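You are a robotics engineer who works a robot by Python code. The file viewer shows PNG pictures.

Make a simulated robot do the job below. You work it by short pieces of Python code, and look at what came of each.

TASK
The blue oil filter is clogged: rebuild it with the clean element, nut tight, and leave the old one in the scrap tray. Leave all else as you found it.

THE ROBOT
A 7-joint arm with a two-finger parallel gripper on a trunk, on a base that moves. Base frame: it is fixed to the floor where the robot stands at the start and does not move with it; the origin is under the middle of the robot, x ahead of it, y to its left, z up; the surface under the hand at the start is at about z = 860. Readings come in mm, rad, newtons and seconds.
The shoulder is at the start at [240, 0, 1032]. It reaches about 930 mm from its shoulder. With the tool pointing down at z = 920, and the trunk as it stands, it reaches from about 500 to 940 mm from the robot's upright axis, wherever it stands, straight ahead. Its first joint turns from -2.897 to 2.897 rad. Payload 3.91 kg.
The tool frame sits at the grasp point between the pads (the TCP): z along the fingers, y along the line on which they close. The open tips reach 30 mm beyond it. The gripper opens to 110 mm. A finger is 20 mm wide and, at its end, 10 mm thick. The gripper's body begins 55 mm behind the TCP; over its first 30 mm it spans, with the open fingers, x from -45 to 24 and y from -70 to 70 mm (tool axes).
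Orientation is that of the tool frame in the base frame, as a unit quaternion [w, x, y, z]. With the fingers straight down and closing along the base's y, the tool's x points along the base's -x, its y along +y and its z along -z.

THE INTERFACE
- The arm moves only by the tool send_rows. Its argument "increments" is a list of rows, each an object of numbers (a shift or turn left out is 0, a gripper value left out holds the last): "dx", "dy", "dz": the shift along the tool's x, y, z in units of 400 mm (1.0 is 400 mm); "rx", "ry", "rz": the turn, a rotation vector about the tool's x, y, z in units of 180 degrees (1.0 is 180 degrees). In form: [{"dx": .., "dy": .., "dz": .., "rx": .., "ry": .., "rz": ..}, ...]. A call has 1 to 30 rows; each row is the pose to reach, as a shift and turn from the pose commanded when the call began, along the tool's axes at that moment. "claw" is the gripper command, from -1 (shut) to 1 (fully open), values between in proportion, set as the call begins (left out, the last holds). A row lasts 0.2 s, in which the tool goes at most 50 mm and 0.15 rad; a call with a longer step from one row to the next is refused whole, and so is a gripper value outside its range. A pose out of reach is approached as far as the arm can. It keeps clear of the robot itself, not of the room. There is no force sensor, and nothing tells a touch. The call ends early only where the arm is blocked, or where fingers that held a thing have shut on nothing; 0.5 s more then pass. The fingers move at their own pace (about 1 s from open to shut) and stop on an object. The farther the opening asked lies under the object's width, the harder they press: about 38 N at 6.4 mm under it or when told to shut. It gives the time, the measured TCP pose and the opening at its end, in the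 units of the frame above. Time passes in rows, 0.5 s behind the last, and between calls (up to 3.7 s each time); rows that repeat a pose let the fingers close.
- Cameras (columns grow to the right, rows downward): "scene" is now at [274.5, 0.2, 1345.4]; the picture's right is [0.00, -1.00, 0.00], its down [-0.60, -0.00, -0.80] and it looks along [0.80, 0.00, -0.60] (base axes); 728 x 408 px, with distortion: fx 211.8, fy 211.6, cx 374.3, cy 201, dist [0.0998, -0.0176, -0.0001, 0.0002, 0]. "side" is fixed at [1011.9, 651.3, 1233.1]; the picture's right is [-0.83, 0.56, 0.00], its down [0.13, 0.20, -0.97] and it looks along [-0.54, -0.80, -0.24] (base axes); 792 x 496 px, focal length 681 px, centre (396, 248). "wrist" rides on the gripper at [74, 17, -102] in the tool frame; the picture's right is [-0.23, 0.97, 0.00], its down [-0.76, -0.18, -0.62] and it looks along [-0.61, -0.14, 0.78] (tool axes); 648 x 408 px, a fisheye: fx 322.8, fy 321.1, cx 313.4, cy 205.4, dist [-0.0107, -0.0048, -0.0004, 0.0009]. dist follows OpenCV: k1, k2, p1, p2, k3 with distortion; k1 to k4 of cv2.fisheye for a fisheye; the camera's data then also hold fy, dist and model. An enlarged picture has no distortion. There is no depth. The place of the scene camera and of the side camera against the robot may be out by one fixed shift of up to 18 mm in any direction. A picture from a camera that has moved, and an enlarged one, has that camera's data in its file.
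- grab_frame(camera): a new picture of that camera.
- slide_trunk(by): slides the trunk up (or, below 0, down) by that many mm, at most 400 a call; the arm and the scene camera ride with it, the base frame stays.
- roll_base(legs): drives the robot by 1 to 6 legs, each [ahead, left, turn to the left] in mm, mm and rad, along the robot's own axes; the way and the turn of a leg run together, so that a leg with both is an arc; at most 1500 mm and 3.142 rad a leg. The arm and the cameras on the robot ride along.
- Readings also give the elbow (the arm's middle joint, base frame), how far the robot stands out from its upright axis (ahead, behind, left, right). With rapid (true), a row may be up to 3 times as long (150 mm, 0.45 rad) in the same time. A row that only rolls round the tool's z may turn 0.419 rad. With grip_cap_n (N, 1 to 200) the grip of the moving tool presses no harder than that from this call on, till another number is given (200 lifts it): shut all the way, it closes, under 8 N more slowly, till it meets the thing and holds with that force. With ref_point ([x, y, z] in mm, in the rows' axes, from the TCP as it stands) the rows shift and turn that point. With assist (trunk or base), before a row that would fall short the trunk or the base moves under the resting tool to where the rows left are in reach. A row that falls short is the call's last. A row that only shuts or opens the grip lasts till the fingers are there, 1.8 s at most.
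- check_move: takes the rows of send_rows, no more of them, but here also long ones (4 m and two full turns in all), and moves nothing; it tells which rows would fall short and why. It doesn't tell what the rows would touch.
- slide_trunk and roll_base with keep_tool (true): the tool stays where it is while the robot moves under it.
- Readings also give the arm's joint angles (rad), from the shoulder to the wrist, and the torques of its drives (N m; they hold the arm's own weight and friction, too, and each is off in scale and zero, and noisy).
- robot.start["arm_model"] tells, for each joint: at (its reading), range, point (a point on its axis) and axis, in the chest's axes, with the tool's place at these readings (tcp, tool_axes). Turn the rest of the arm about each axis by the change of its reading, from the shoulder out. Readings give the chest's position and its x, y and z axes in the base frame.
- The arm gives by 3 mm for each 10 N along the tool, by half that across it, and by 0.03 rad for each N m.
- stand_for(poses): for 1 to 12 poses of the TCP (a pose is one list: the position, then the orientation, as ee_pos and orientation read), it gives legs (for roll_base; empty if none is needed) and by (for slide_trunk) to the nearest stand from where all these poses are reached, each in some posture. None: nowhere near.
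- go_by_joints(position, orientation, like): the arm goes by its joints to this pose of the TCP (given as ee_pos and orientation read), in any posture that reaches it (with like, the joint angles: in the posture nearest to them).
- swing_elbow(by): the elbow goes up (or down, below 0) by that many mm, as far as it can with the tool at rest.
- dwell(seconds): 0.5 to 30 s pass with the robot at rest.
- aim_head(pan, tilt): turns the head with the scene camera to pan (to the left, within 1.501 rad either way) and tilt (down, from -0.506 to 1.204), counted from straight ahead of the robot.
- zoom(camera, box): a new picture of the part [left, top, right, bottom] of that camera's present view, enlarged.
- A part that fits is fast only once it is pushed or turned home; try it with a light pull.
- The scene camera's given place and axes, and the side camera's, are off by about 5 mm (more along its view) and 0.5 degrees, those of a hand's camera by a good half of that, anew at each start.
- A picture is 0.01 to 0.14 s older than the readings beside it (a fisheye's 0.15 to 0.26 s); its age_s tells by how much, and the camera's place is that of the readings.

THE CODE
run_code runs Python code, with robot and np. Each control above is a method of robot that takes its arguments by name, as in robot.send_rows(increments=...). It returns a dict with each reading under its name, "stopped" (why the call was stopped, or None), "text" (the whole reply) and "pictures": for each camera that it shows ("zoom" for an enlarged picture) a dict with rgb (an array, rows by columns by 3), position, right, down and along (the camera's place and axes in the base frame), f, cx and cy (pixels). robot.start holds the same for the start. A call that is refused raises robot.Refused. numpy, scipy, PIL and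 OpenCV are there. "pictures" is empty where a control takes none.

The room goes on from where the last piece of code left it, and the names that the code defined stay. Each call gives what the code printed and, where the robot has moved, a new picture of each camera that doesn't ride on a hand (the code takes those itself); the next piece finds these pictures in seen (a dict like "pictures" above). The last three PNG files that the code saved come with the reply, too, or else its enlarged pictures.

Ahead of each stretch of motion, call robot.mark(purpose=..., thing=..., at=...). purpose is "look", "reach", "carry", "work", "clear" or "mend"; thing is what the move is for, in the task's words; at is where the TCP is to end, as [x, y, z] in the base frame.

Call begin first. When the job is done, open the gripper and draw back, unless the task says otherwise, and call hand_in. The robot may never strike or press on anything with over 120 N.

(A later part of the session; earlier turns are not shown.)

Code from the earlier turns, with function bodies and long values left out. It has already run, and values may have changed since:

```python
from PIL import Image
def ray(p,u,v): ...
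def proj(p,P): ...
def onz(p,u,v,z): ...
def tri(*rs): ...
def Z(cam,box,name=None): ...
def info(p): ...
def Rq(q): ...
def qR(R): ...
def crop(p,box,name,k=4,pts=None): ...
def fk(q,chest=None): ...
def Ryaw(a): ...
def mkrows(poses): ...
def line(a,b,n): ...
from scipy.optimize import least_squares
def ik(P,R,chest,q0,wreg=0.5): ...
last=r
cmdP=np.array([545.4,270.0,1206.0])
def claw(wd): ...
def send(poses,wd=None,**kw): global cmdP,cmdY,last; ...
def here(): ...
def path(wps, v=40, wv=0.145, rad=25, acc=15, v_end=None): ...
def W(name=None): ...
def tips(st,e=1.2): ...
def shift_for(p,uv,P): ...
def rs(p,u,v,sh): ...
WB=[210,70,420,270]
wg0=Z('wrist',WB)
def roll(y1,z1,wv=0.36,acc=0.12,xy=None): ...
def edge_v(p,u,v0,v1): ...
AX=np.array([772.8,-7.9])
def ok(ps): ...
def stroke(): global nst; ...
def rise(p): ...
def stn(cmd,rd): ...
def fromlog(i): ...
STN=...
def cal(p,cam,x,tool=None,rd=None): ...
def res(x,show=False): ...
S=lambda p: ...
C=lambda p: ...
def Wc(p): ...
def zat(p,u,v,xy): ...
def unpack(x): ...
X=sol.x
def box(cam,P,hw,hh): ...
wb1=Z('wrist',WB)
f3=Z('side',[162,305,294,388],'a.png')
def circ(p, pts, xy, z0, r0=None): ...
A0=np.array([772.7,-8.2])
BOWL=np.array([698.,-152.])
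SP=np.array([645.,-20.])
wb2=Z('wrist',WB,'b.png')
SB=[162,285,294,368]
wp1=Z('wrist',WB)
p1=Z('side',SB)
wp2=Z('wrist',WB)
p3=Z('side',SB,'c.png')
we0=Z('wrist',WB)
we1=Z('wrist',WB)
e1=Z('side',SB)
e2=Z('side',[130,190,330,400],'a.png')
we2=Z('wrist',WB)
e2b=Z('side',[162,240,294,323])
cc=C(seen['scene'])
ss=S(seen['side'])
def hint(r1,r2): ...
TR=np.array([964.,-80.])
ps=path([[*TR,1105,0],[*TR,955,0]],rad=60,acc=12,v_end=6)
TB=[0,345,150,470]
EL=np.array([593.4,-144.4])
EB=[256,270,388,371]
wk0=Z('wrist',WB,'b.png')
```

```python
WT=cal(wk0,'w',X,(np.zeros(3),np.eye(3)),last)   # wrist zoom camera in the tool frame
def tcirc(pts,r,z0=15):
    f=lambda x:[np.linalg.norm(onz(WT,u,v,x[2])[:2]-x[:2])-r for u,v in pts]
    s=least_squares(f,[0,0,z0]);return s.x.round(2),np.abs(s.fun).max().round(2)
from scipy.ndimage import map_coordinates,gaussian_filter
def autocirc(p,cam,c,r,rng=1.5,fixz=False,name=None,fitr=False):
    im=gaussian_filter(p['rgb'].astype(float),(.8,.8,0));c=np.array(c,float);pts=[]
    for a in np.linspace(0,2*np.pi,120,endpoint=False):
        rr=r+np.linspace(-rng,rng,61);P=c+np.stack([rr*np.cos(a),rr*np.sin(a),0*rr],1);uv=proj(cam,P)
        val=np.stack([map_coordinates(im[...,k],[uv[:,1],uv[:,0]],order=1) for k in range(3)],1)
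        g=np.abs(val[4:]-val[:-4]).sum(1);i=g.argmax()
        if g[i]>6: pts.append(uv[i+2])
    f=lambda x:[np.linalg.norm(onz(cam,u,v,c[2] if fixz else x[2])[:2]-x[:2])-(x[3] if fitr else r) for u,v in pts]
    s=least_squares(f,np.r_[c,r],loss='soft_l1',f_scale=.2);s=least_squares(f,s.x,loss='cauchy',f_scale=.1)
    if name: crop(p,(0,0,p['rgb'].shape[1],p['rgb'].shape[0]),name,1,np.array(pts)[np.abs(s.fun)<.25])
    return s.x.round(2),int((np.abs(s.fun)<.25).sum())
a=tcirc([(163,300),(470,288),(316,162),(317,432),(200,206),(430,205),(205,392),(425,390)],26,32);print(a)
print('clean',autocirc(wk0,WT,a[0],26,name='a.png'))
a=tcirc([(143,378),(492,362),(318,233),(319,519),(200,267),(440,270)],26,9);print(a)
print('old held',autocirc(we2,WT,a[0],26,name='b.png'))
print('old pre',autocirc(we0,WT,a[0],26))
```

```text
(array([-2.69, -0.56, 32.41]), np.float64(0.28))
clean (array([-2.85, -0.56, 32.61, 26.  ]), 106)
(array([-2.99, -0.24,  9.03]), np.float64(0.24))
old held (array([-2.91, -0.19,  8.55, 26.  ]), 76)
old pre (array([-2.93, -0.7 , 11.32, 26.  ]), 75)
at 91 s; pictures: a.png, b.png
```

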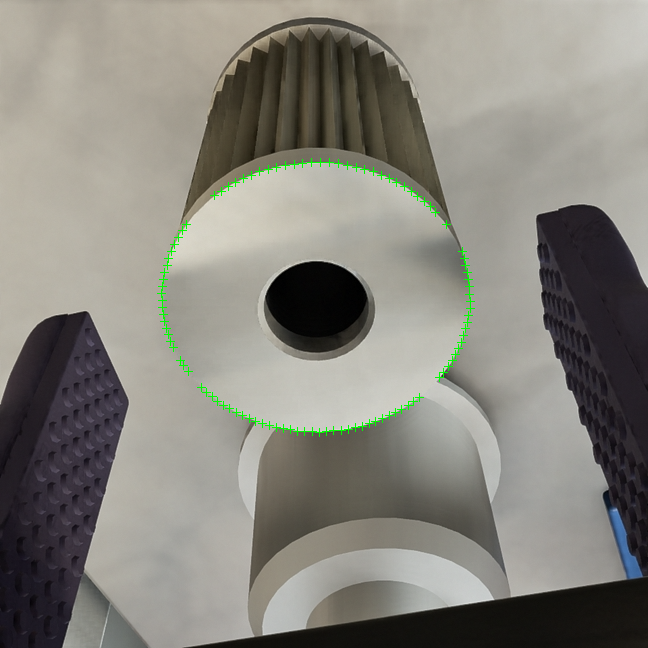

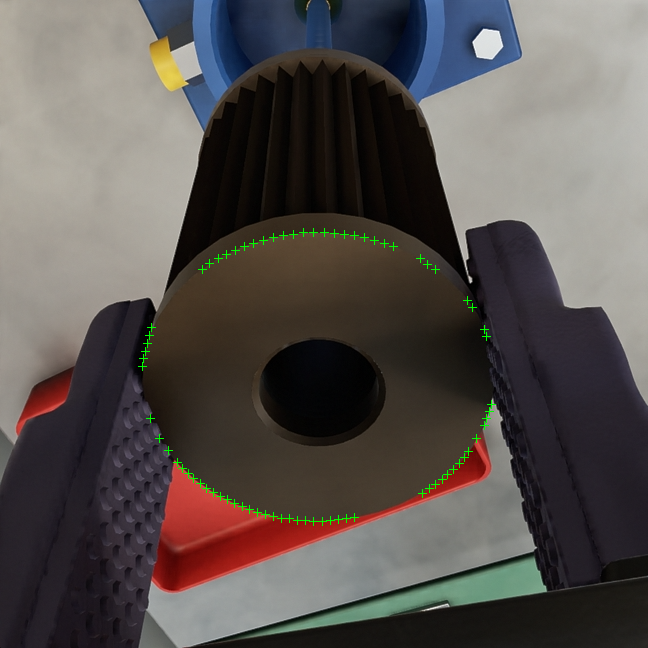

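```python
wk1=Z('wrist',WB);k1=Z('side',EB);print(wk1['age_s'],wk1['position'],wk0['position'])
print('clean',autocirc(wk1,WT,[-2.8,-.5,32],26))
for r in (25.5,26):
    print(r,'old held',autocirc(we2,WT,[-2.9,-.2,8.5],26,fitr=False) if r==26 else tcirc([(143,378),(492,362),(318,233),(319,519),(200,267),(440,270)],r,9))
WT2=cal(wg0,'w',X,(np.zeros(3),np.eye(3)),STN['g0']['rd']);print(WT['position'],WT2['position'],WT['along'],WT2['along'])
print('nut hole',onz(WT,318.5,392,9.1),onz(WT,318,388.5,9.4),'stud',onz(WT,318,409,3),onz(WT,318.5,527,-19.5),'bowl hole',onz(WT,317,366.5,14.3),'spacer',onz(WT,319,354,19.5),'old el',onz(WT,319,390,9))
print('clean',onz(WT,316.5,309,32))
print(np.abs(wk1['rgb'].astype(int)-wk0['rgb']).mean())
```

```text
0.18 [ 521.7 -126.  1076.9] [ 521.7 -126.  1076.9]
clean (array([-2.86, -0.56, 32.64, 26.  ]), 108)
25.5 old held (array([-1.53,  0.1 ,  6.93]), np.float64(0.24))
26 old held (array([-2.92, -0.2 ,  8.59, 26.  ]), 78)
[ 73.057  17.695 -99.845] [  75.556   17.356 -100.273] [-0.608 -0.143  0.781] [-0.608 -0.142  0.781]
nut hole [-2.966 -0.15   9.1  ] [-2.533 -0.124  9.4  ] stud [-1.6    0.092  3.   ] [ -3.106  -0.219 -19.5  ] bowl hole [-1.873 -0.121 14.3  ] spacer [-3.043 -0.074 19.5  ] old el [-2.557  0.023  9.   ]
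clean [-2.123 -0.268 32.   ]
17.140886964639538
at 91 s; pictures: 185_zoom.png, 186_zoom.png
```

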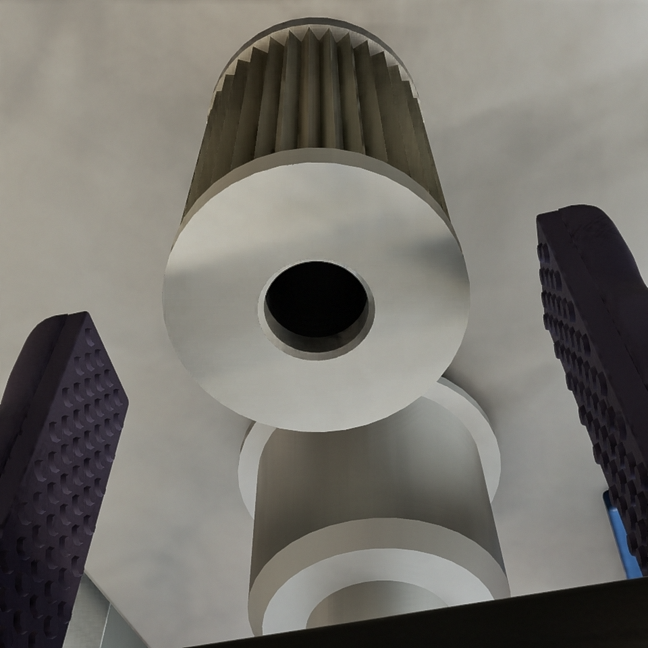

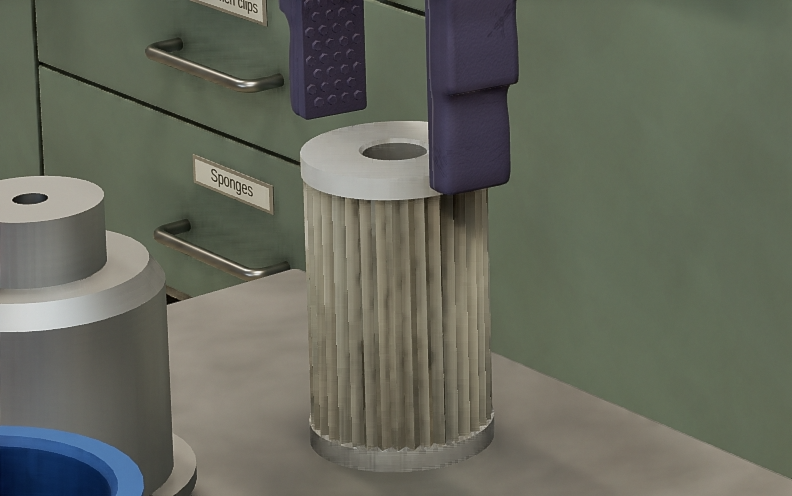

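```python
WT['position']=WT['position']+np.array([2.8,.15,0])
EL=np.array([593.4,-144.7])
send(path([[*EL,951.3,0]],acc=10,v_end=7))
send([here()],wd=0,grip_cap_n=25)
wk2=Z('wrist',WB)
robot.mark(purpose='carry',thing='clean element',at=[*AX,1130])
send(ok(path([[*EL,1155,0],[*AX,1155,0],[*AX,1130,0]],rad=70,acc=10,v_end=7)))
```

```text
t 92.3 stop None cmd [ 593.4 -144.7  951.3] 0.0 pos [593.4, -143.9, 951.8] rot err [0.004 0.    0.002] w 72.4
   q [1.658, 1.618, -1.504, 2.398, -1.489, 1.578, -2.4] tau [-0.13, 13.45, 6.68, -0.04, -0.06, -0.11, -0.04] elbow [305.5, -359.1, 1148.5] chest [201.1, -0.7, 1130.8]
t 93.8 stop None cmd [ 593.4 -144.7  951.3] 0.0 pos [593.5, -143.7, 951.9] rot err [0.002 0.    0.002] w 51.4
   q [1.658, 1.618, -1.504, 2.398, -1.489, 1.578, -2.4] tau [0.0, 13.8, 6.45, -0.13, -0.04, 0.0, -0.04] elbow [305.5, -359.1, 1148.5] chest [201.1, -0.7, 1130.8]
t 97.3 stop None cmd [ 772.8   -7.9 1130. ] 0.0 pos [773.5, -6.9, 1128.7] rot err [0.004 0.    0.002] w 51.1
   q [0.976, 1.969, -1.36, 1.752, -1.136, 1.689, -2.293] tau [-0.15, 16.17, 7.7, -3.07, 0.04, -0.01, -0.07] elbow [514.0, -252.7, 1276.5] chest [201.2, -0.8, 1130.4]
at 97 s; pictures: scene, side, 189_zoom.png
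```

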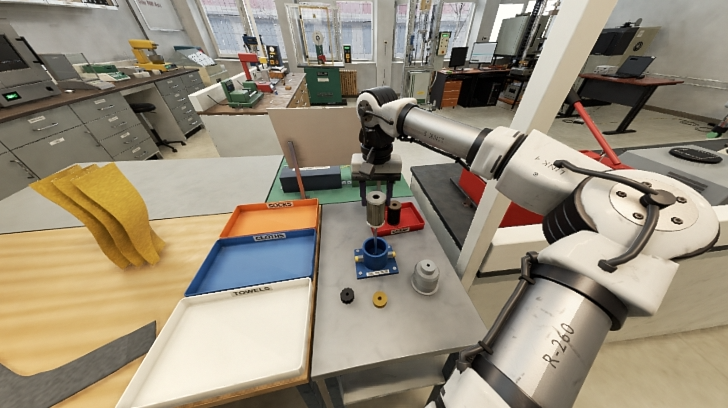

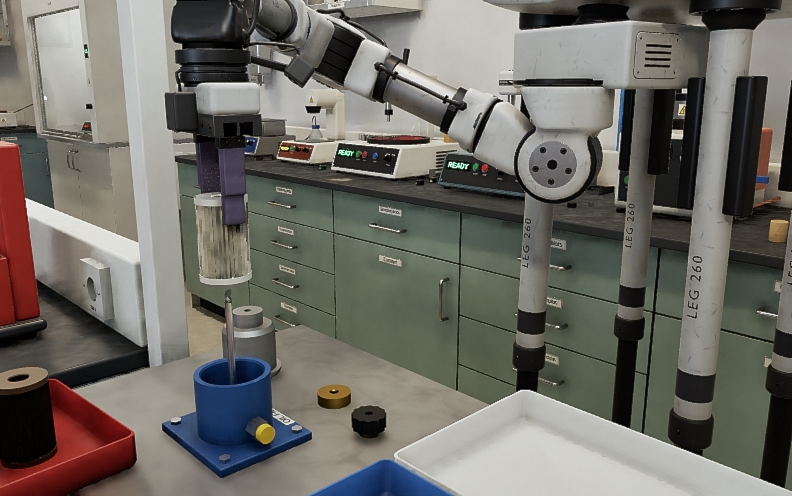

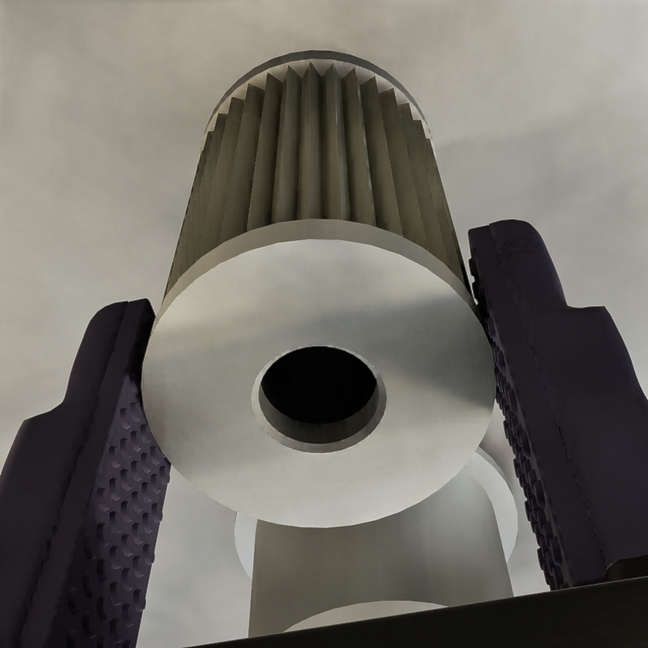

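```python
k3=Z('side',[162,240,294,323],'a.png');wk3=Z('wrist',WB);ck3=Z('scene',[360,195,430,240],'c.png')
Image.fromarray(np.hstack([we2['rgb'],wk3['rgb']])).save('b.png')
print('old',autocirc(we2,WT,[0,0,8.5],26),'clean',autocirc(wk2,WT,[0,0,8.5],26),autocirc(wk3,WT,[0,0,8.5],26))
```

```text
old (array([-0.13, -0.04,  8.59, 26.  ]), 77) clean (array([-0.31, -0.07,  7.2 , 26.  ]), 98) (array([-0.32, -0.05,  7.16, 26.  ]), 105)
at 97 s; pictures: a.png, c.png, b.png
```

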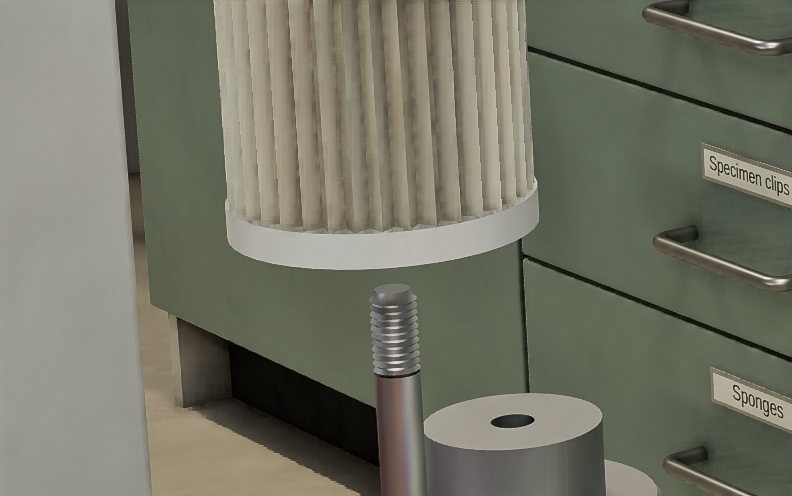

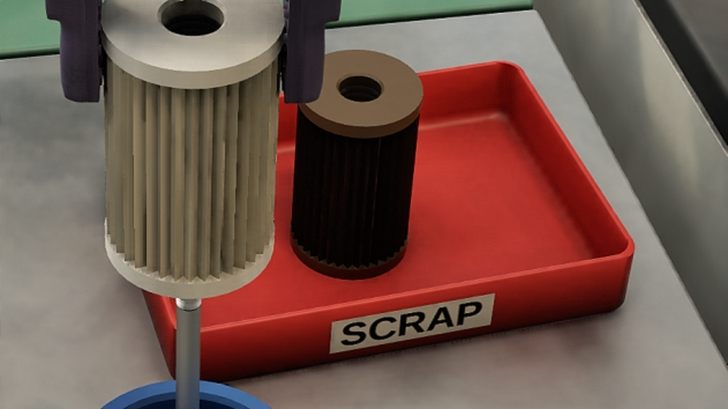

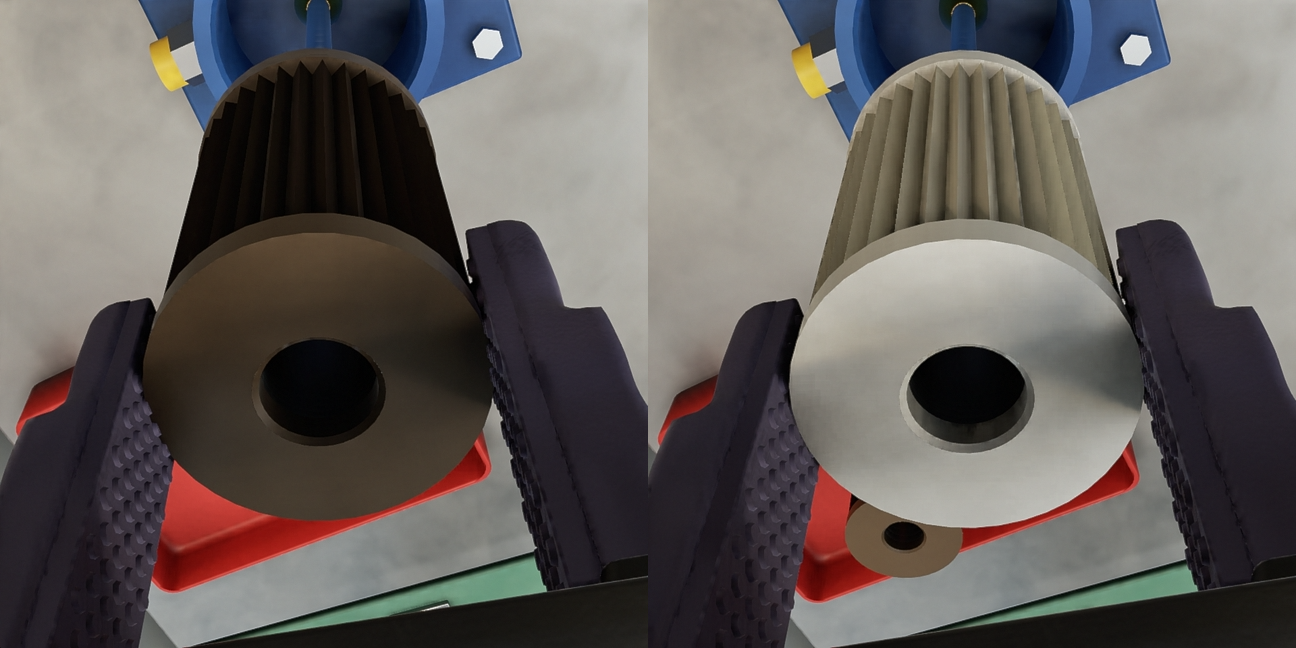

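```python
robot.mark(purpose='carry',thing='clean element',at=[*AX,980])
send(ok(path([[AX[0]-.2,AX[1]-.3,980,0]],v=22,acc=7,v_end=4)))
k4=Z('side',SB);wk4=Z('wrist',WB)
print(autocirc(wk4,WT,[0,0,7.2],26))
Image.fromarray(np.hstack([e1['rgb'][:,150:700],k4['rgb'][:,150:700]])).save('a.png')
Image.fromarray(np.hstack([we1['rgb'],wk4['rgb']])).save('b.png')
```

```text
t 99.8 stop None cmd [772.6  -8.2 980. ] 0.0 pos [772.0, -7.2, 982.8] rot err [ 0.002 -0.002  0.   ] w 51.1
   q [0.979, 1.798, -1.588, 1.904, -1.361, 1.478, -2.227] tau [-0.06, 15.2, 6.5, -1.41, -0.09, 0.02, -0.06] elbow [526.9, -272.1, 1210.9] chest [200.8, -0.7, 1131.1]
(array([-0.24, -0.03,  7.01, 26.  ]), 95)
at 100 s; pictures: scene, side, a.png, b.png
```

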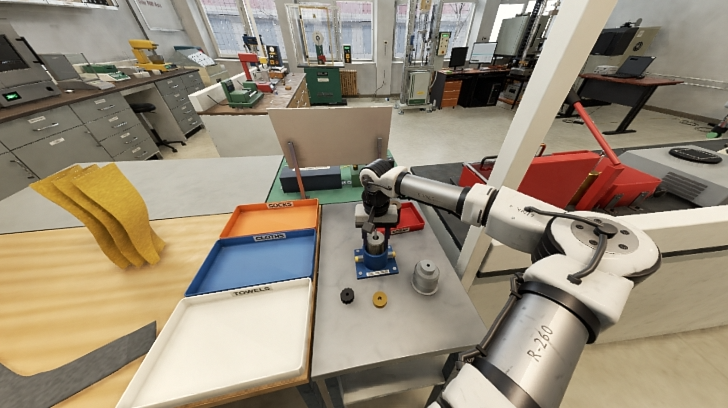

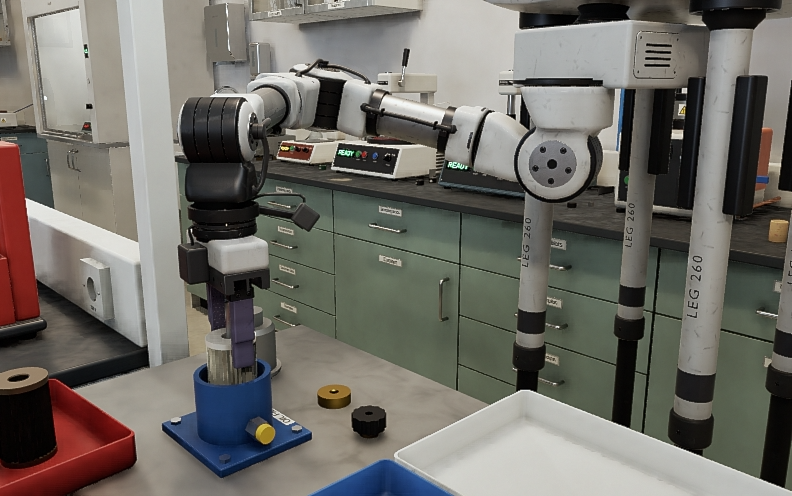

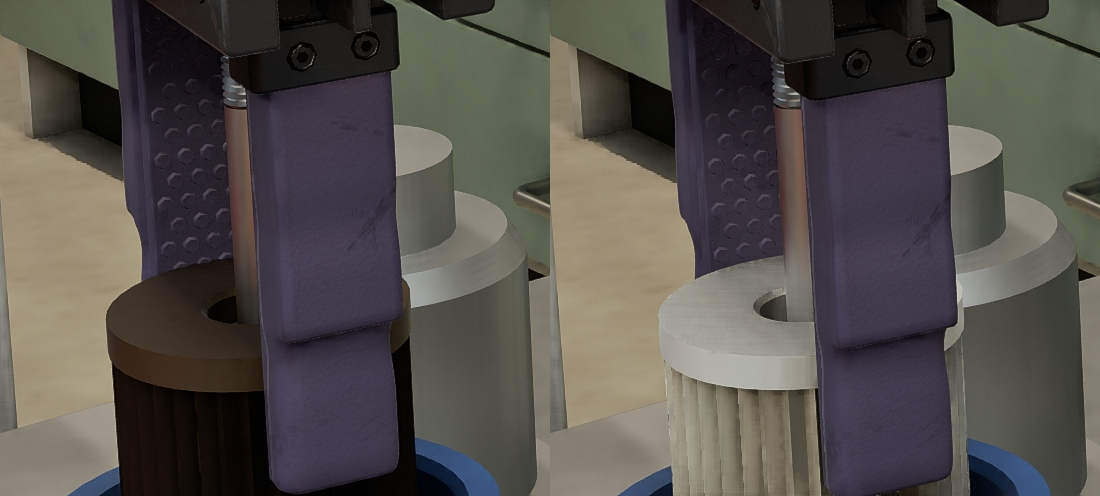

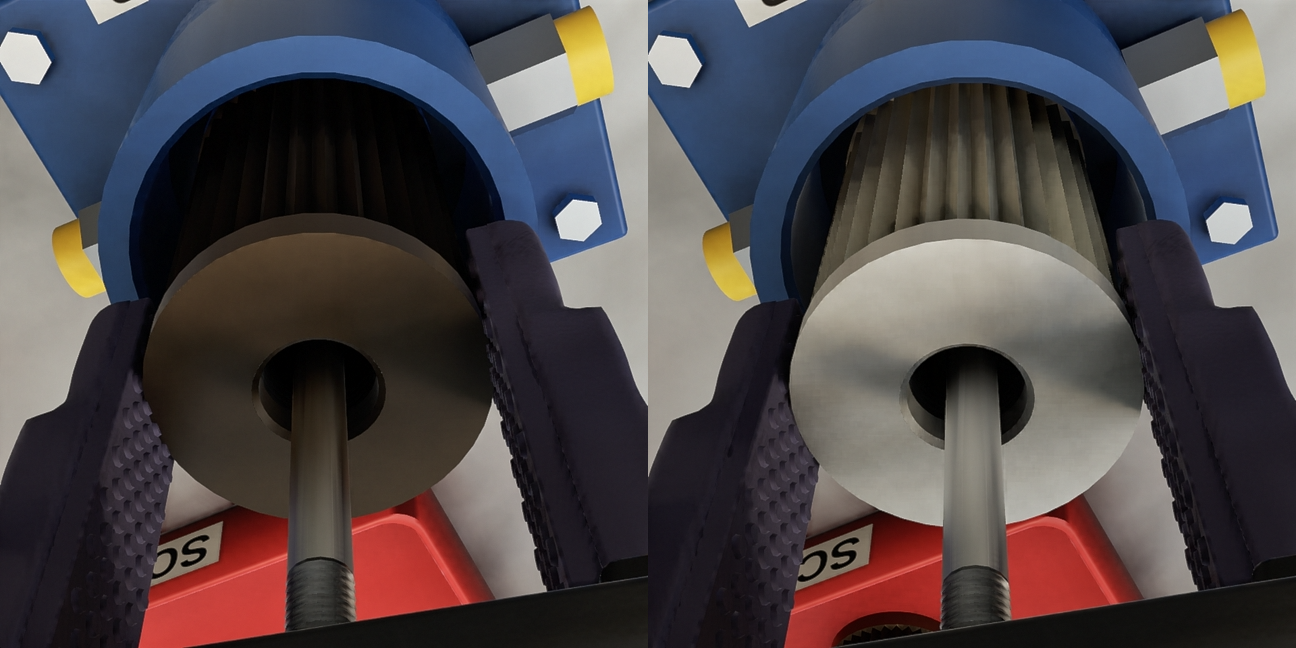

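```python
robot.mark(purpose='clear',thing='clean element',at=[*AX,980])
send([here()],wd=68)
robot.mark(purpose='reach',thing='brass spacer',at=[*SP,890.5])
send(ok(path([[*cmdP[:2],1050,0],[*SP,1050,0],[*SP,890.5,0]],rad=50,v_end=8)),grip_cap_n=200)
```

```text
t 100.7 stop None cmd [772.6  -8.2 980. ] 0.0 pos [771.7, -8.0, 979.7] rot err [0.002 0.    0.   ] w 68.4
   q [0.979, 1.798, -1.59, 1.906, -1.361, 1.477, -2.225] tau [0.18, 15.96, 7.69, -1.19, -0.08, -0.12, -0.07] elbow [526.9, -272.1, 1210.9] chest [201.0, -0.7, 1131.0]
t 103.3 stop None cmd [645.  -20.  890.5] 0.0 pos [643.5, -19.8, 890.0] rot err [0.002 0.    0.   ] w 68.4
   q [1.204, 1.728, -1.749, 2.34, -1.58, 1.333, -2.018] tau [0.65, 13.87, 6.88, 0.19, 0.06, -0.09, -0.12] elbow [460.5, -317.8, 1180.2] chest [201.1, -0.7, 1130.3]
at 103 s; pictures: scene, side
```

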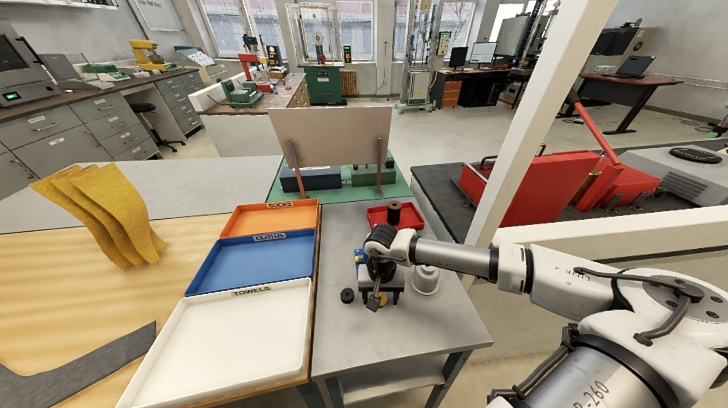

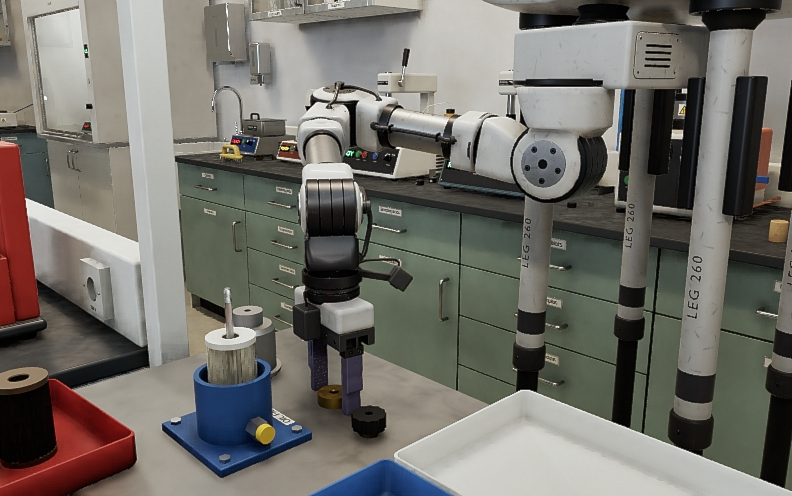

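```python
k5=Z('side',SB);wq3=Z('wrist',WB)
Image.fromarray(np.hstack([p3['rgb'][:,150:700],k5['rgb'][:,150:700]])).save('a.png')
Image.fromarray(np.hstack([wp2['rgb'],wq3['rgb']])).save('b.png')
print(autocirc(wp2,WT,[0,0,19.5],20),autocirc(wq3,WT,[0,0,19.5],20))
for u in (290,330,480,520): print(u,edge_v(p3,u,235,295),edge_v(k5,u,235,295),edge_v(p3,u,368,400),edge_v(k5,u,368,400))
```

```text
(array([-0.36, -0.03, 19.44, 20.  ]), 97) (array([-1.08,  1.35, 20.25, 20.  ]), 104)
290 282.4236111111111 281.4268125854993 380.51190476190476 378.3961447678993
330 267.2176923076923 266.04503002001337 389.51827956989246 387.65205118554763
480 253.83032258064517 252.30668983492615 379.104469273743 377.8358024691358
520 260.3635477582846 259.26043453401945 368.6 371.68329938900206
at 103 s; pictures: a.png, b.png
```

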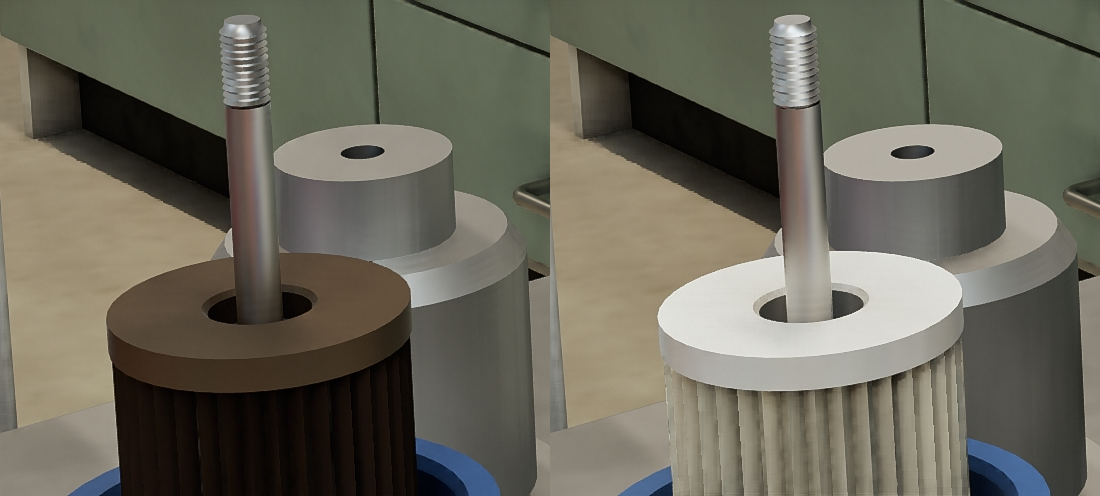

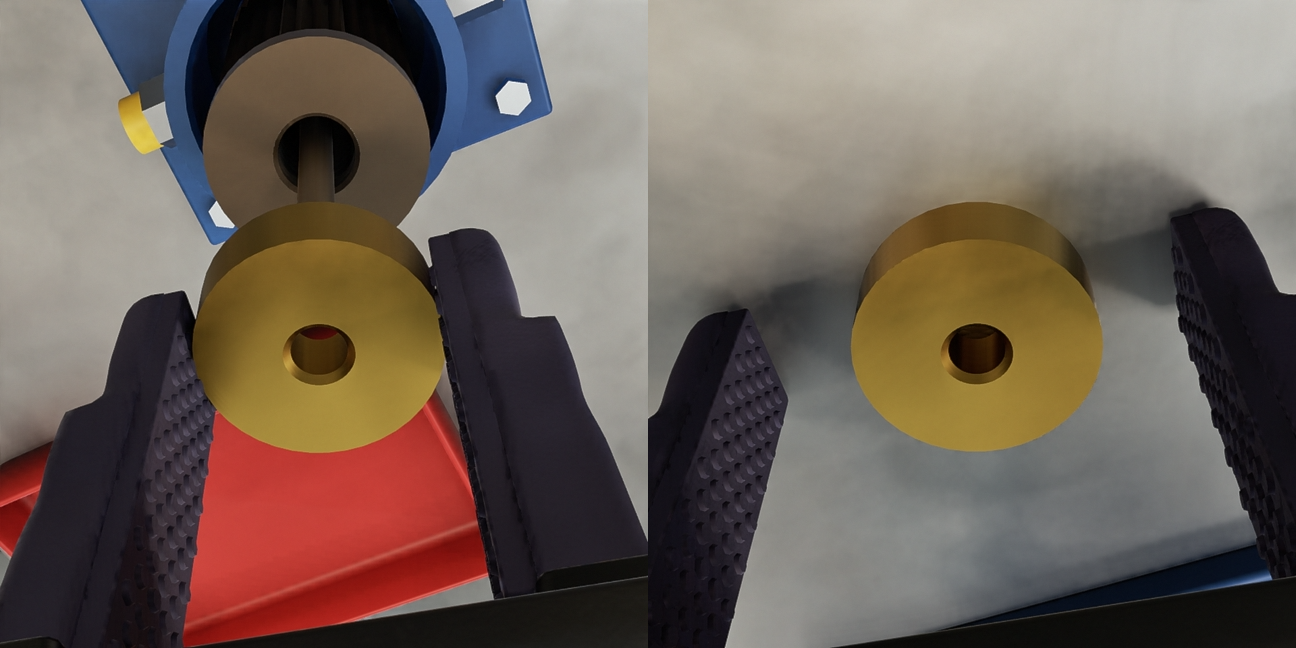

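```python
send([[SP[0]+.8,SP[1]+1.2,890.5,0]]*4,wd=0)
robot.mark(purpose='carry',thing='brass spacer',at=[*AX,1063])
send(ok(path([[*cmdP[:2],1090,0],[*AX,1090,0],[*AX,1063,0]],rad=55,acc=12,v_end=7)))
```

```text
t 104.4 stop None cmd [645.8 -18.8 890.5] 0.0 pos [645.5, -19.1, 891.1] rot err [0.002 0.    0.   ] w 38.8
   q [1.199, 1.728, -1.747, 2.337, -1.58, 1.333, -2.016] tau [0.04, 14.35, 6.47, 0.15, -0.02, 0.01, -0.04] elbow [463.4, -318.6, 1179.7] chest [201.1, -0.7, 1130.3]
t 107.2 stop None cmd [ 772.8   -7.9 1063. ] 0.0 pos [773.3, -7.0, 1063.3] rot err [ 0.002 -0.002  0.   ] w 38.8
   q [0.976, 1.854, -1.419, 1.841, -1.258, 1.634, -2.244] tau [0.22, 16.89, 8.39, -2.01, 0.05, -0.06, -0.05] elbow [523.8, -267.4, 1235.1] chest [201.4, 0.3, 1129.0]
at 107 s; pictures: scene, side
```

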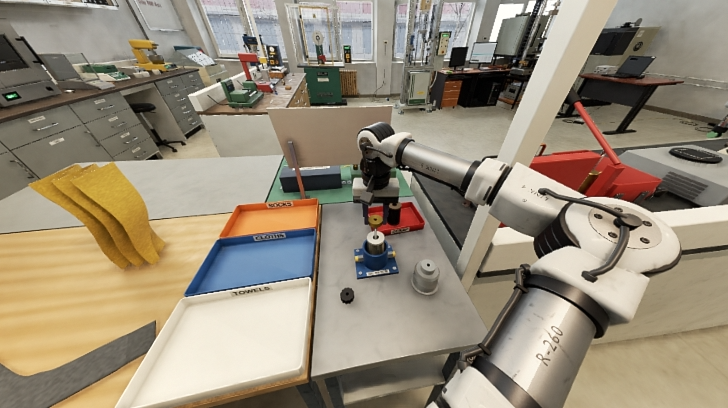

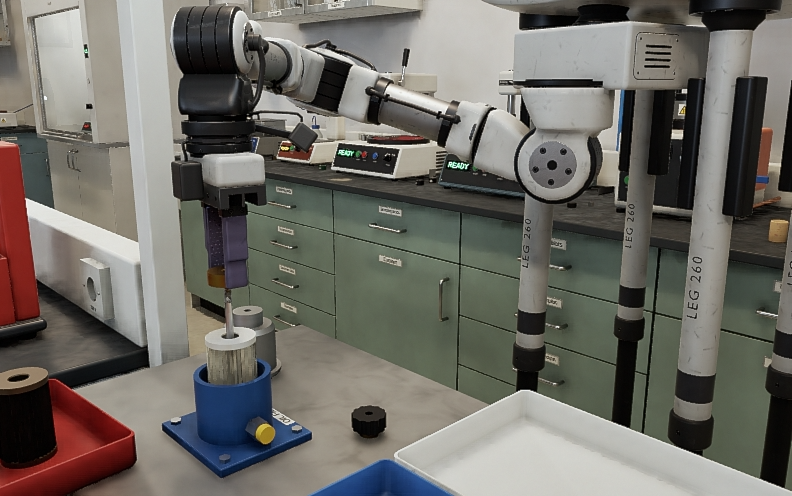

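```python
p4=Z('side',[162,240,294,323],'a.png');wp4=Z('wrist',WB,'b.png');cp4=Z('scene',[355,200,395,245],'c.png')
print('spacer',autocirc(wp4,WT,[0,0,19.5],20),'element',autocirc(wp4,WT,[0,0,89],26,rng=1.2))
print('before: spacer',autocirc(wp2,WT,[0,0,19.5],20),'element',autocirc(wp2,WT,[0,0,104],26,rng=1.2))
```

```text
spacer (array([ 0.28, -0.05, 18.57, 20.  ]), 98) element (array([ 0.34, -0.98, 91.52, 26.  ]), 56)
before: spacer (array([-0.36, -0.03, 19.44, 20.  ]), 97) element (array([  0.32,  -0.34, 101.43,  26.  ]), 59)
at 107 s; pictures: a.png, b.png, c.png
```

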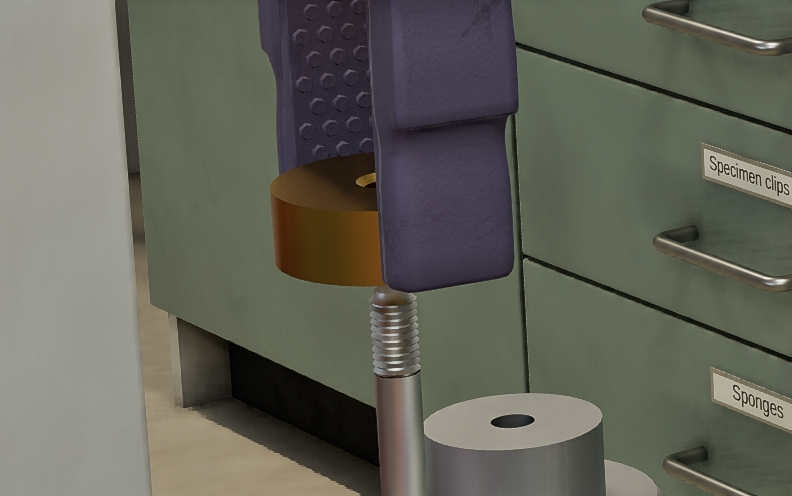

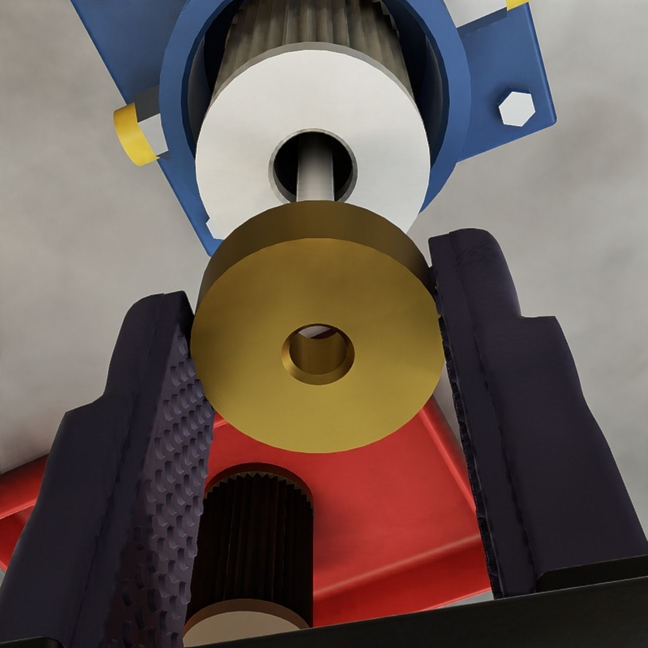

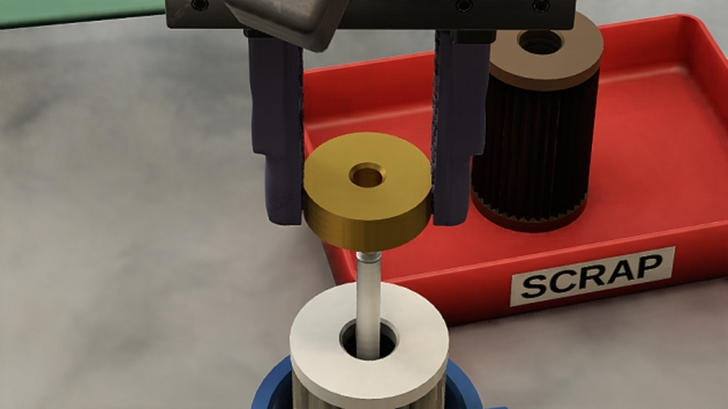

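```python
xy=AX+[.8,-.4]
robot.mark(purpose='carry',thing='brass spacer',at=[*xy,1005.2])
send([[*xy,z,0] for z in (1061,1058,1054,1049,1041,1031,1021,1013,1008,1005.2)])
p5=Z('side',SB);wp5=Z('wrist',WB)
Image.fromarray(np.hstack([p1['rgb'][:,150:700],p5['rgb'][:,150:700]])).save('a.png')
Image.fromarray(np.hstack([wp1['rgb'],wp5['rgb']])).save('b.png')
```

```text
t 109.6 stop None cmd [ 773.6   -8.3 1005.2] 0.0 pos [773.7, -7.3, 1006.7] rot err [0.002 0.    0.   ] w 38.8
   q [0.979, 1.782, -1.511, 1.887, -1.353, 1.559, -2.227] tau [-0.09, 16.73, 8.13, -1.94, -0.04, 0.07, -0.12] elbow [525.3, -268.2, 1208.1] chest [201.4, 0.3, 1129.0]
at 110 s; pictures: scene, side, a.png, b.png
```

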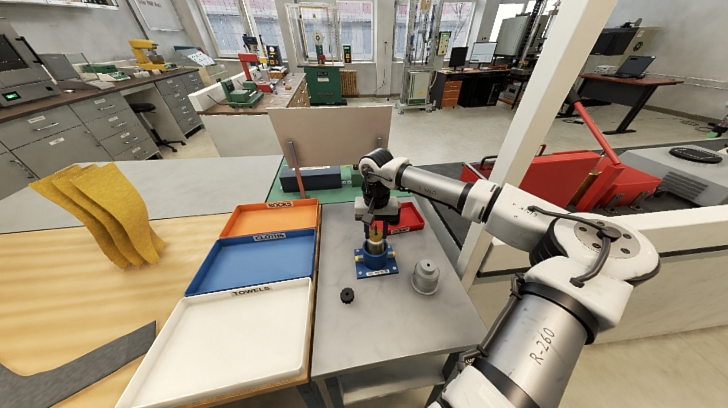

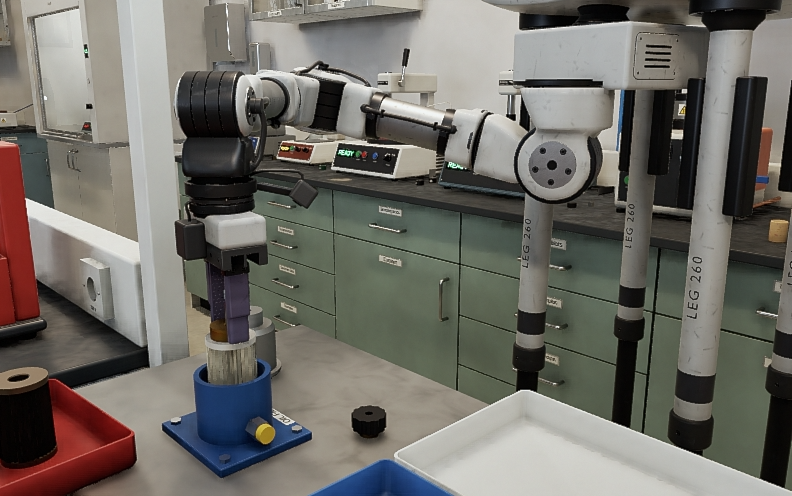

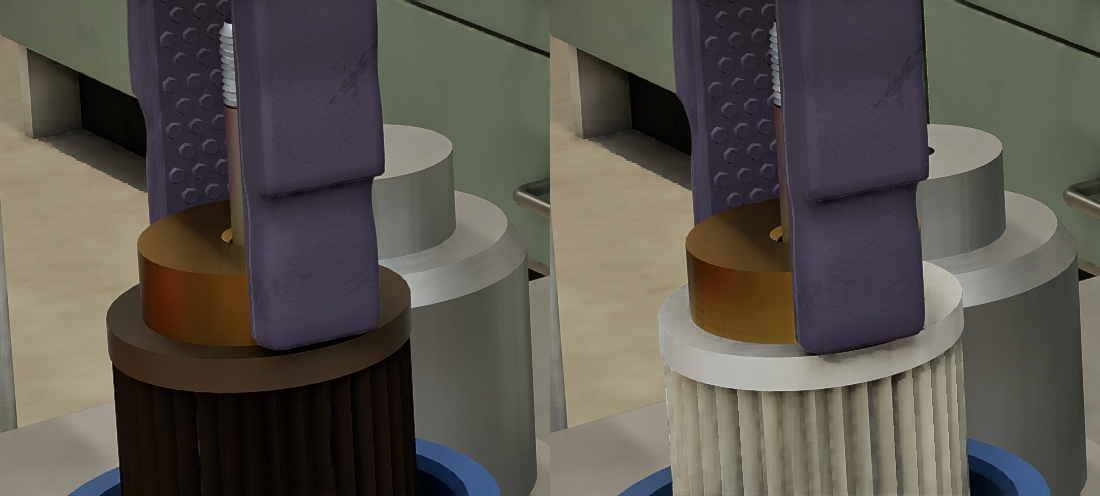

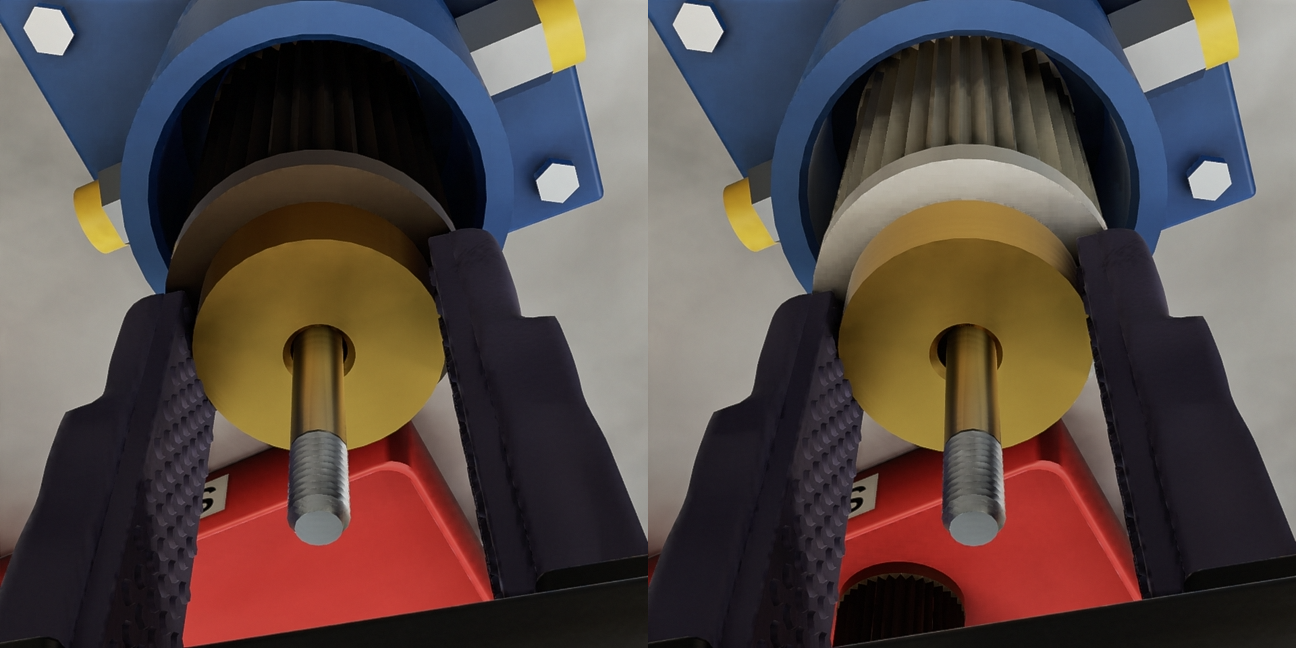

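```python
robot.mark(purpose='clear',thing='brass spacer',at=list(cmdP))
send([here()],wd=60)
robot.mark(purpose='reach',thing='filter bowl',at=[*BOWL,961])
send(ok(path([[*cmdP[:2],1082,0],[*BOWL,1078,0],[*BOWL,961,0]],rad=45,v_end=8)))
```

```text
t 110.3 stop None cmd [ 773.6   -8.3 1005.2] 0.0 pos [773.8, -7.3, 1006.7] rot err [ 0.002  0.    -0.002] w 59.7
   q [0.979, 1.782, -1.511, 1.887, -1.353, 1.559, -2.227] tau [0.19, 16.8, 7.89, -1.37, 0.02, -0.04, -0.1] elbow [525.3, -268.2, 1208.1] chest [201.3, 0.3, 1129.0]
t 112.9 stop None cmd [ 698. -152.  961.] 0.0 pos [698.5, -150.0, 960.6] rot err [0.002 0.    0.   ] w 59.7
   q [1.405, 1.667, -1.531, 2.073, -1.466, 1.559, -2.471] tau [-0.08, 15.51, 7.71, -0.4, -0.01, -0.04, -0.05] elbow [397.3, -348.6, 1165.2] chest [200.6, -0.3, 1130.4]
at 113 s; pictures: scene, side
```

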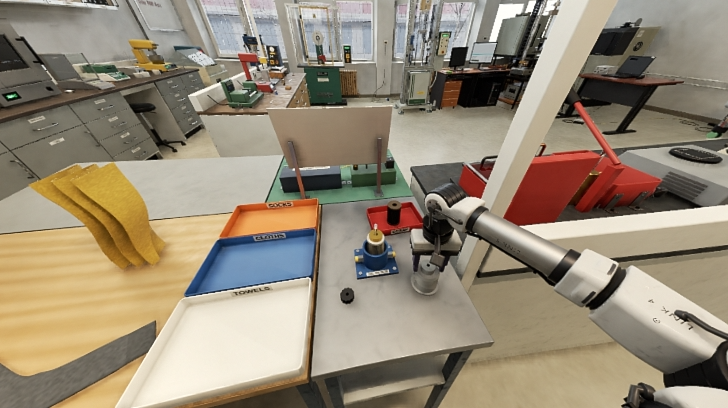

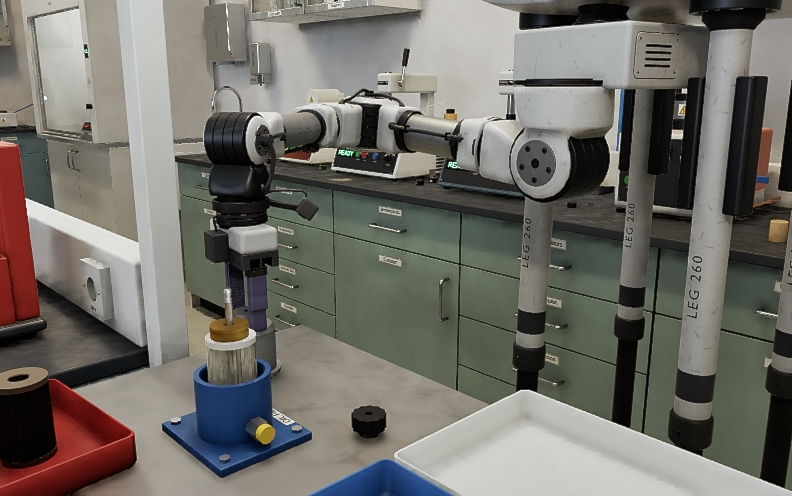

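```python
wb4=Z('wrist',WB);p6=Z('side',[162,305,294,388])
print(autocirc(wb1,WT,[0,0,14.3],19),autocirc(wb2,WT,[0,0,14.3],19),autocirc(wb4,WT,[0,0,14.3],19))
Image.fromarray(np.hstack([wb1['rgb'],wb4['rgb']])).save('b.png')
Image.fromarray(np.hstack([f3['rgb'][:,150:700],p6['rgb'][:,150:700]])).save('a.png')
```

```text
(array([ 0.9 , -0.03, 14.29, 19.  ]), 97) (array([ 0.89, -0.03, 14.32, 19.  ]), 79) (array([ 0.93,  1.2 , 14.24, 19.  ]), 81)
at 113 s; pictures: b.png, a.png
```

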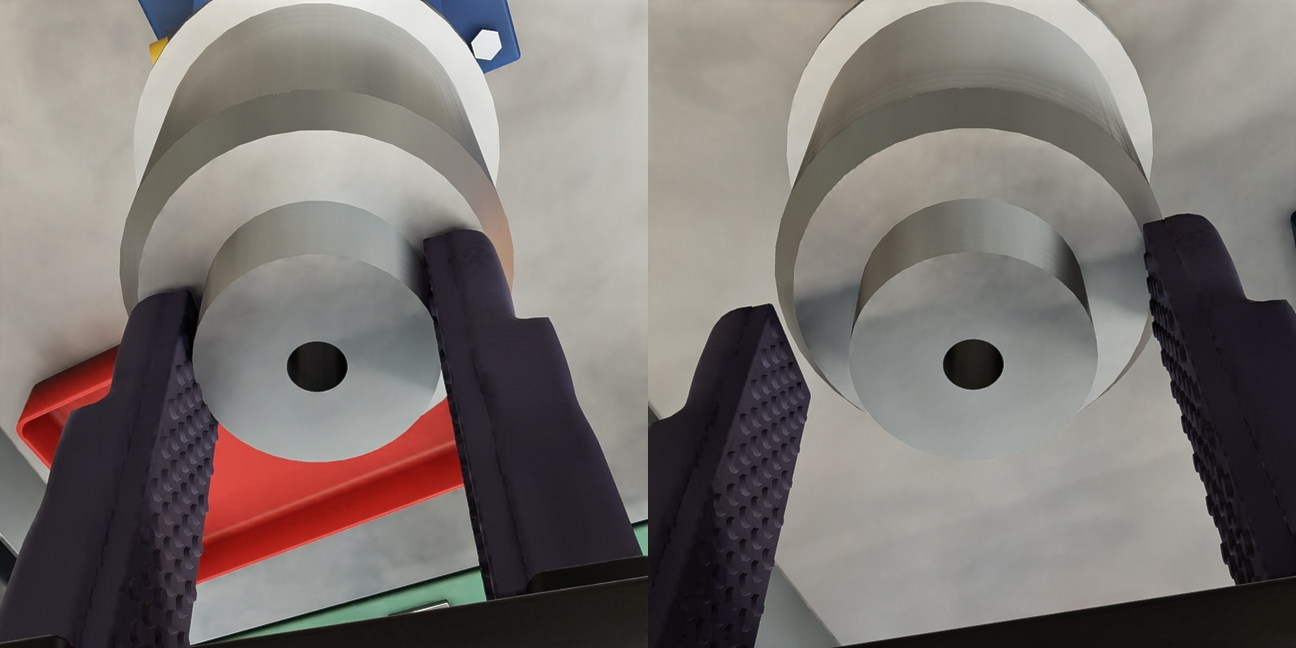

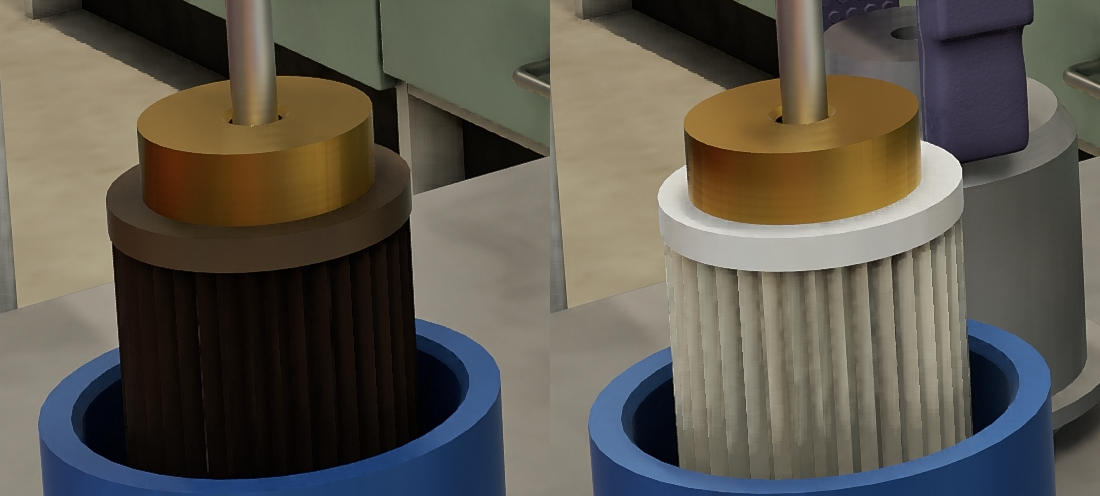

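```python
send([[BOWL[0],BOWL[1]+1.1,961,0]]*4,wd=0)
xy=AX+[0,-.2]
robot.mark(purpose='carry',thing='filter bowl',at=[*xy,1088])
send(ok(path([[*cmdP[:2],1168,0],[*xy,1168,0],[*xy,1088,0]],rad=50,acc=10,v_end=7)))
```

```text
t 114.3 stop None cmd [ 698.  -150.9  961. ] 0.0 pos [698.4, -149.6, 960.7] rot err [0. 0. 0.] w 36.9
   q [1.403, 1.669, -1.531, 2.075, -1.466, 1.559, -2.468] tau [0.44, 15.03, 7.8, -0.41, 0.03, -0.11, -0.12] elbow [394.4, -346.8, 1166.3] chest [200.6, -0.3, 1130.4]
t 117.9 stop None cmd [ 772.8   -8.1 1088. ] 0.0 pos [772.0, -8.2, 1087.2] rot err [0. 0. 0.] w 36.9
   q [0.983, 1.906, -1.405, 1.817, -1.204, 1.642, -2.265] tau [0.28, 17.33, 8.71, -3.06, 0.05, 0.0, -0.12] elbow [513.5, -261.7, 1255.2] chest [200.7, -0.3, 1130.4]
at 118 s; pictures: scene, side
```

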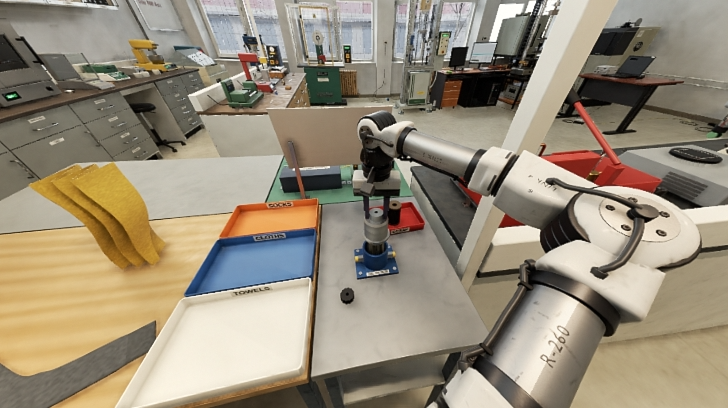

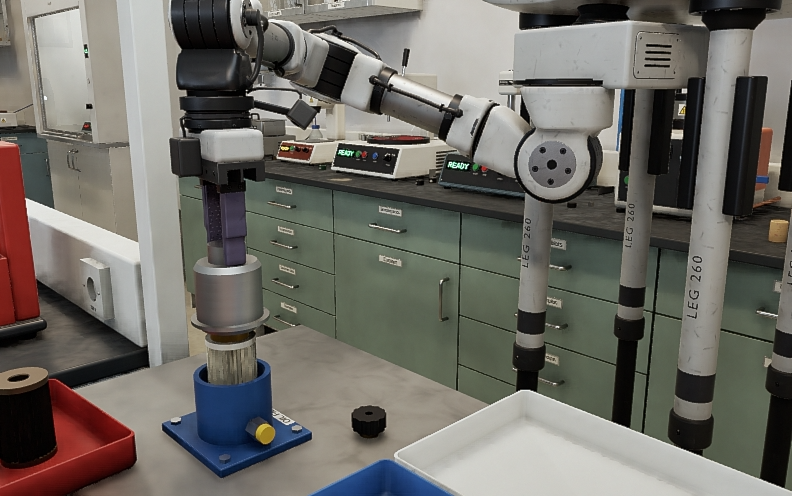

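```python
b5=Z('side',[160,290,300,400],'a.png');cb5=Z('scene',[352,205,398,260],'b.png');wb5=Z('wrist',WB);b5n=Z('side',[162,240,294,323],'c.png')
print(autocirc(wb5,WT,[0,0,14.3],19))
```

```text
(array([ 1.02, -0.04, 13.6 , 19.  ]), 101)
at 118 s; pictures: a.png, b.png, c.png
```

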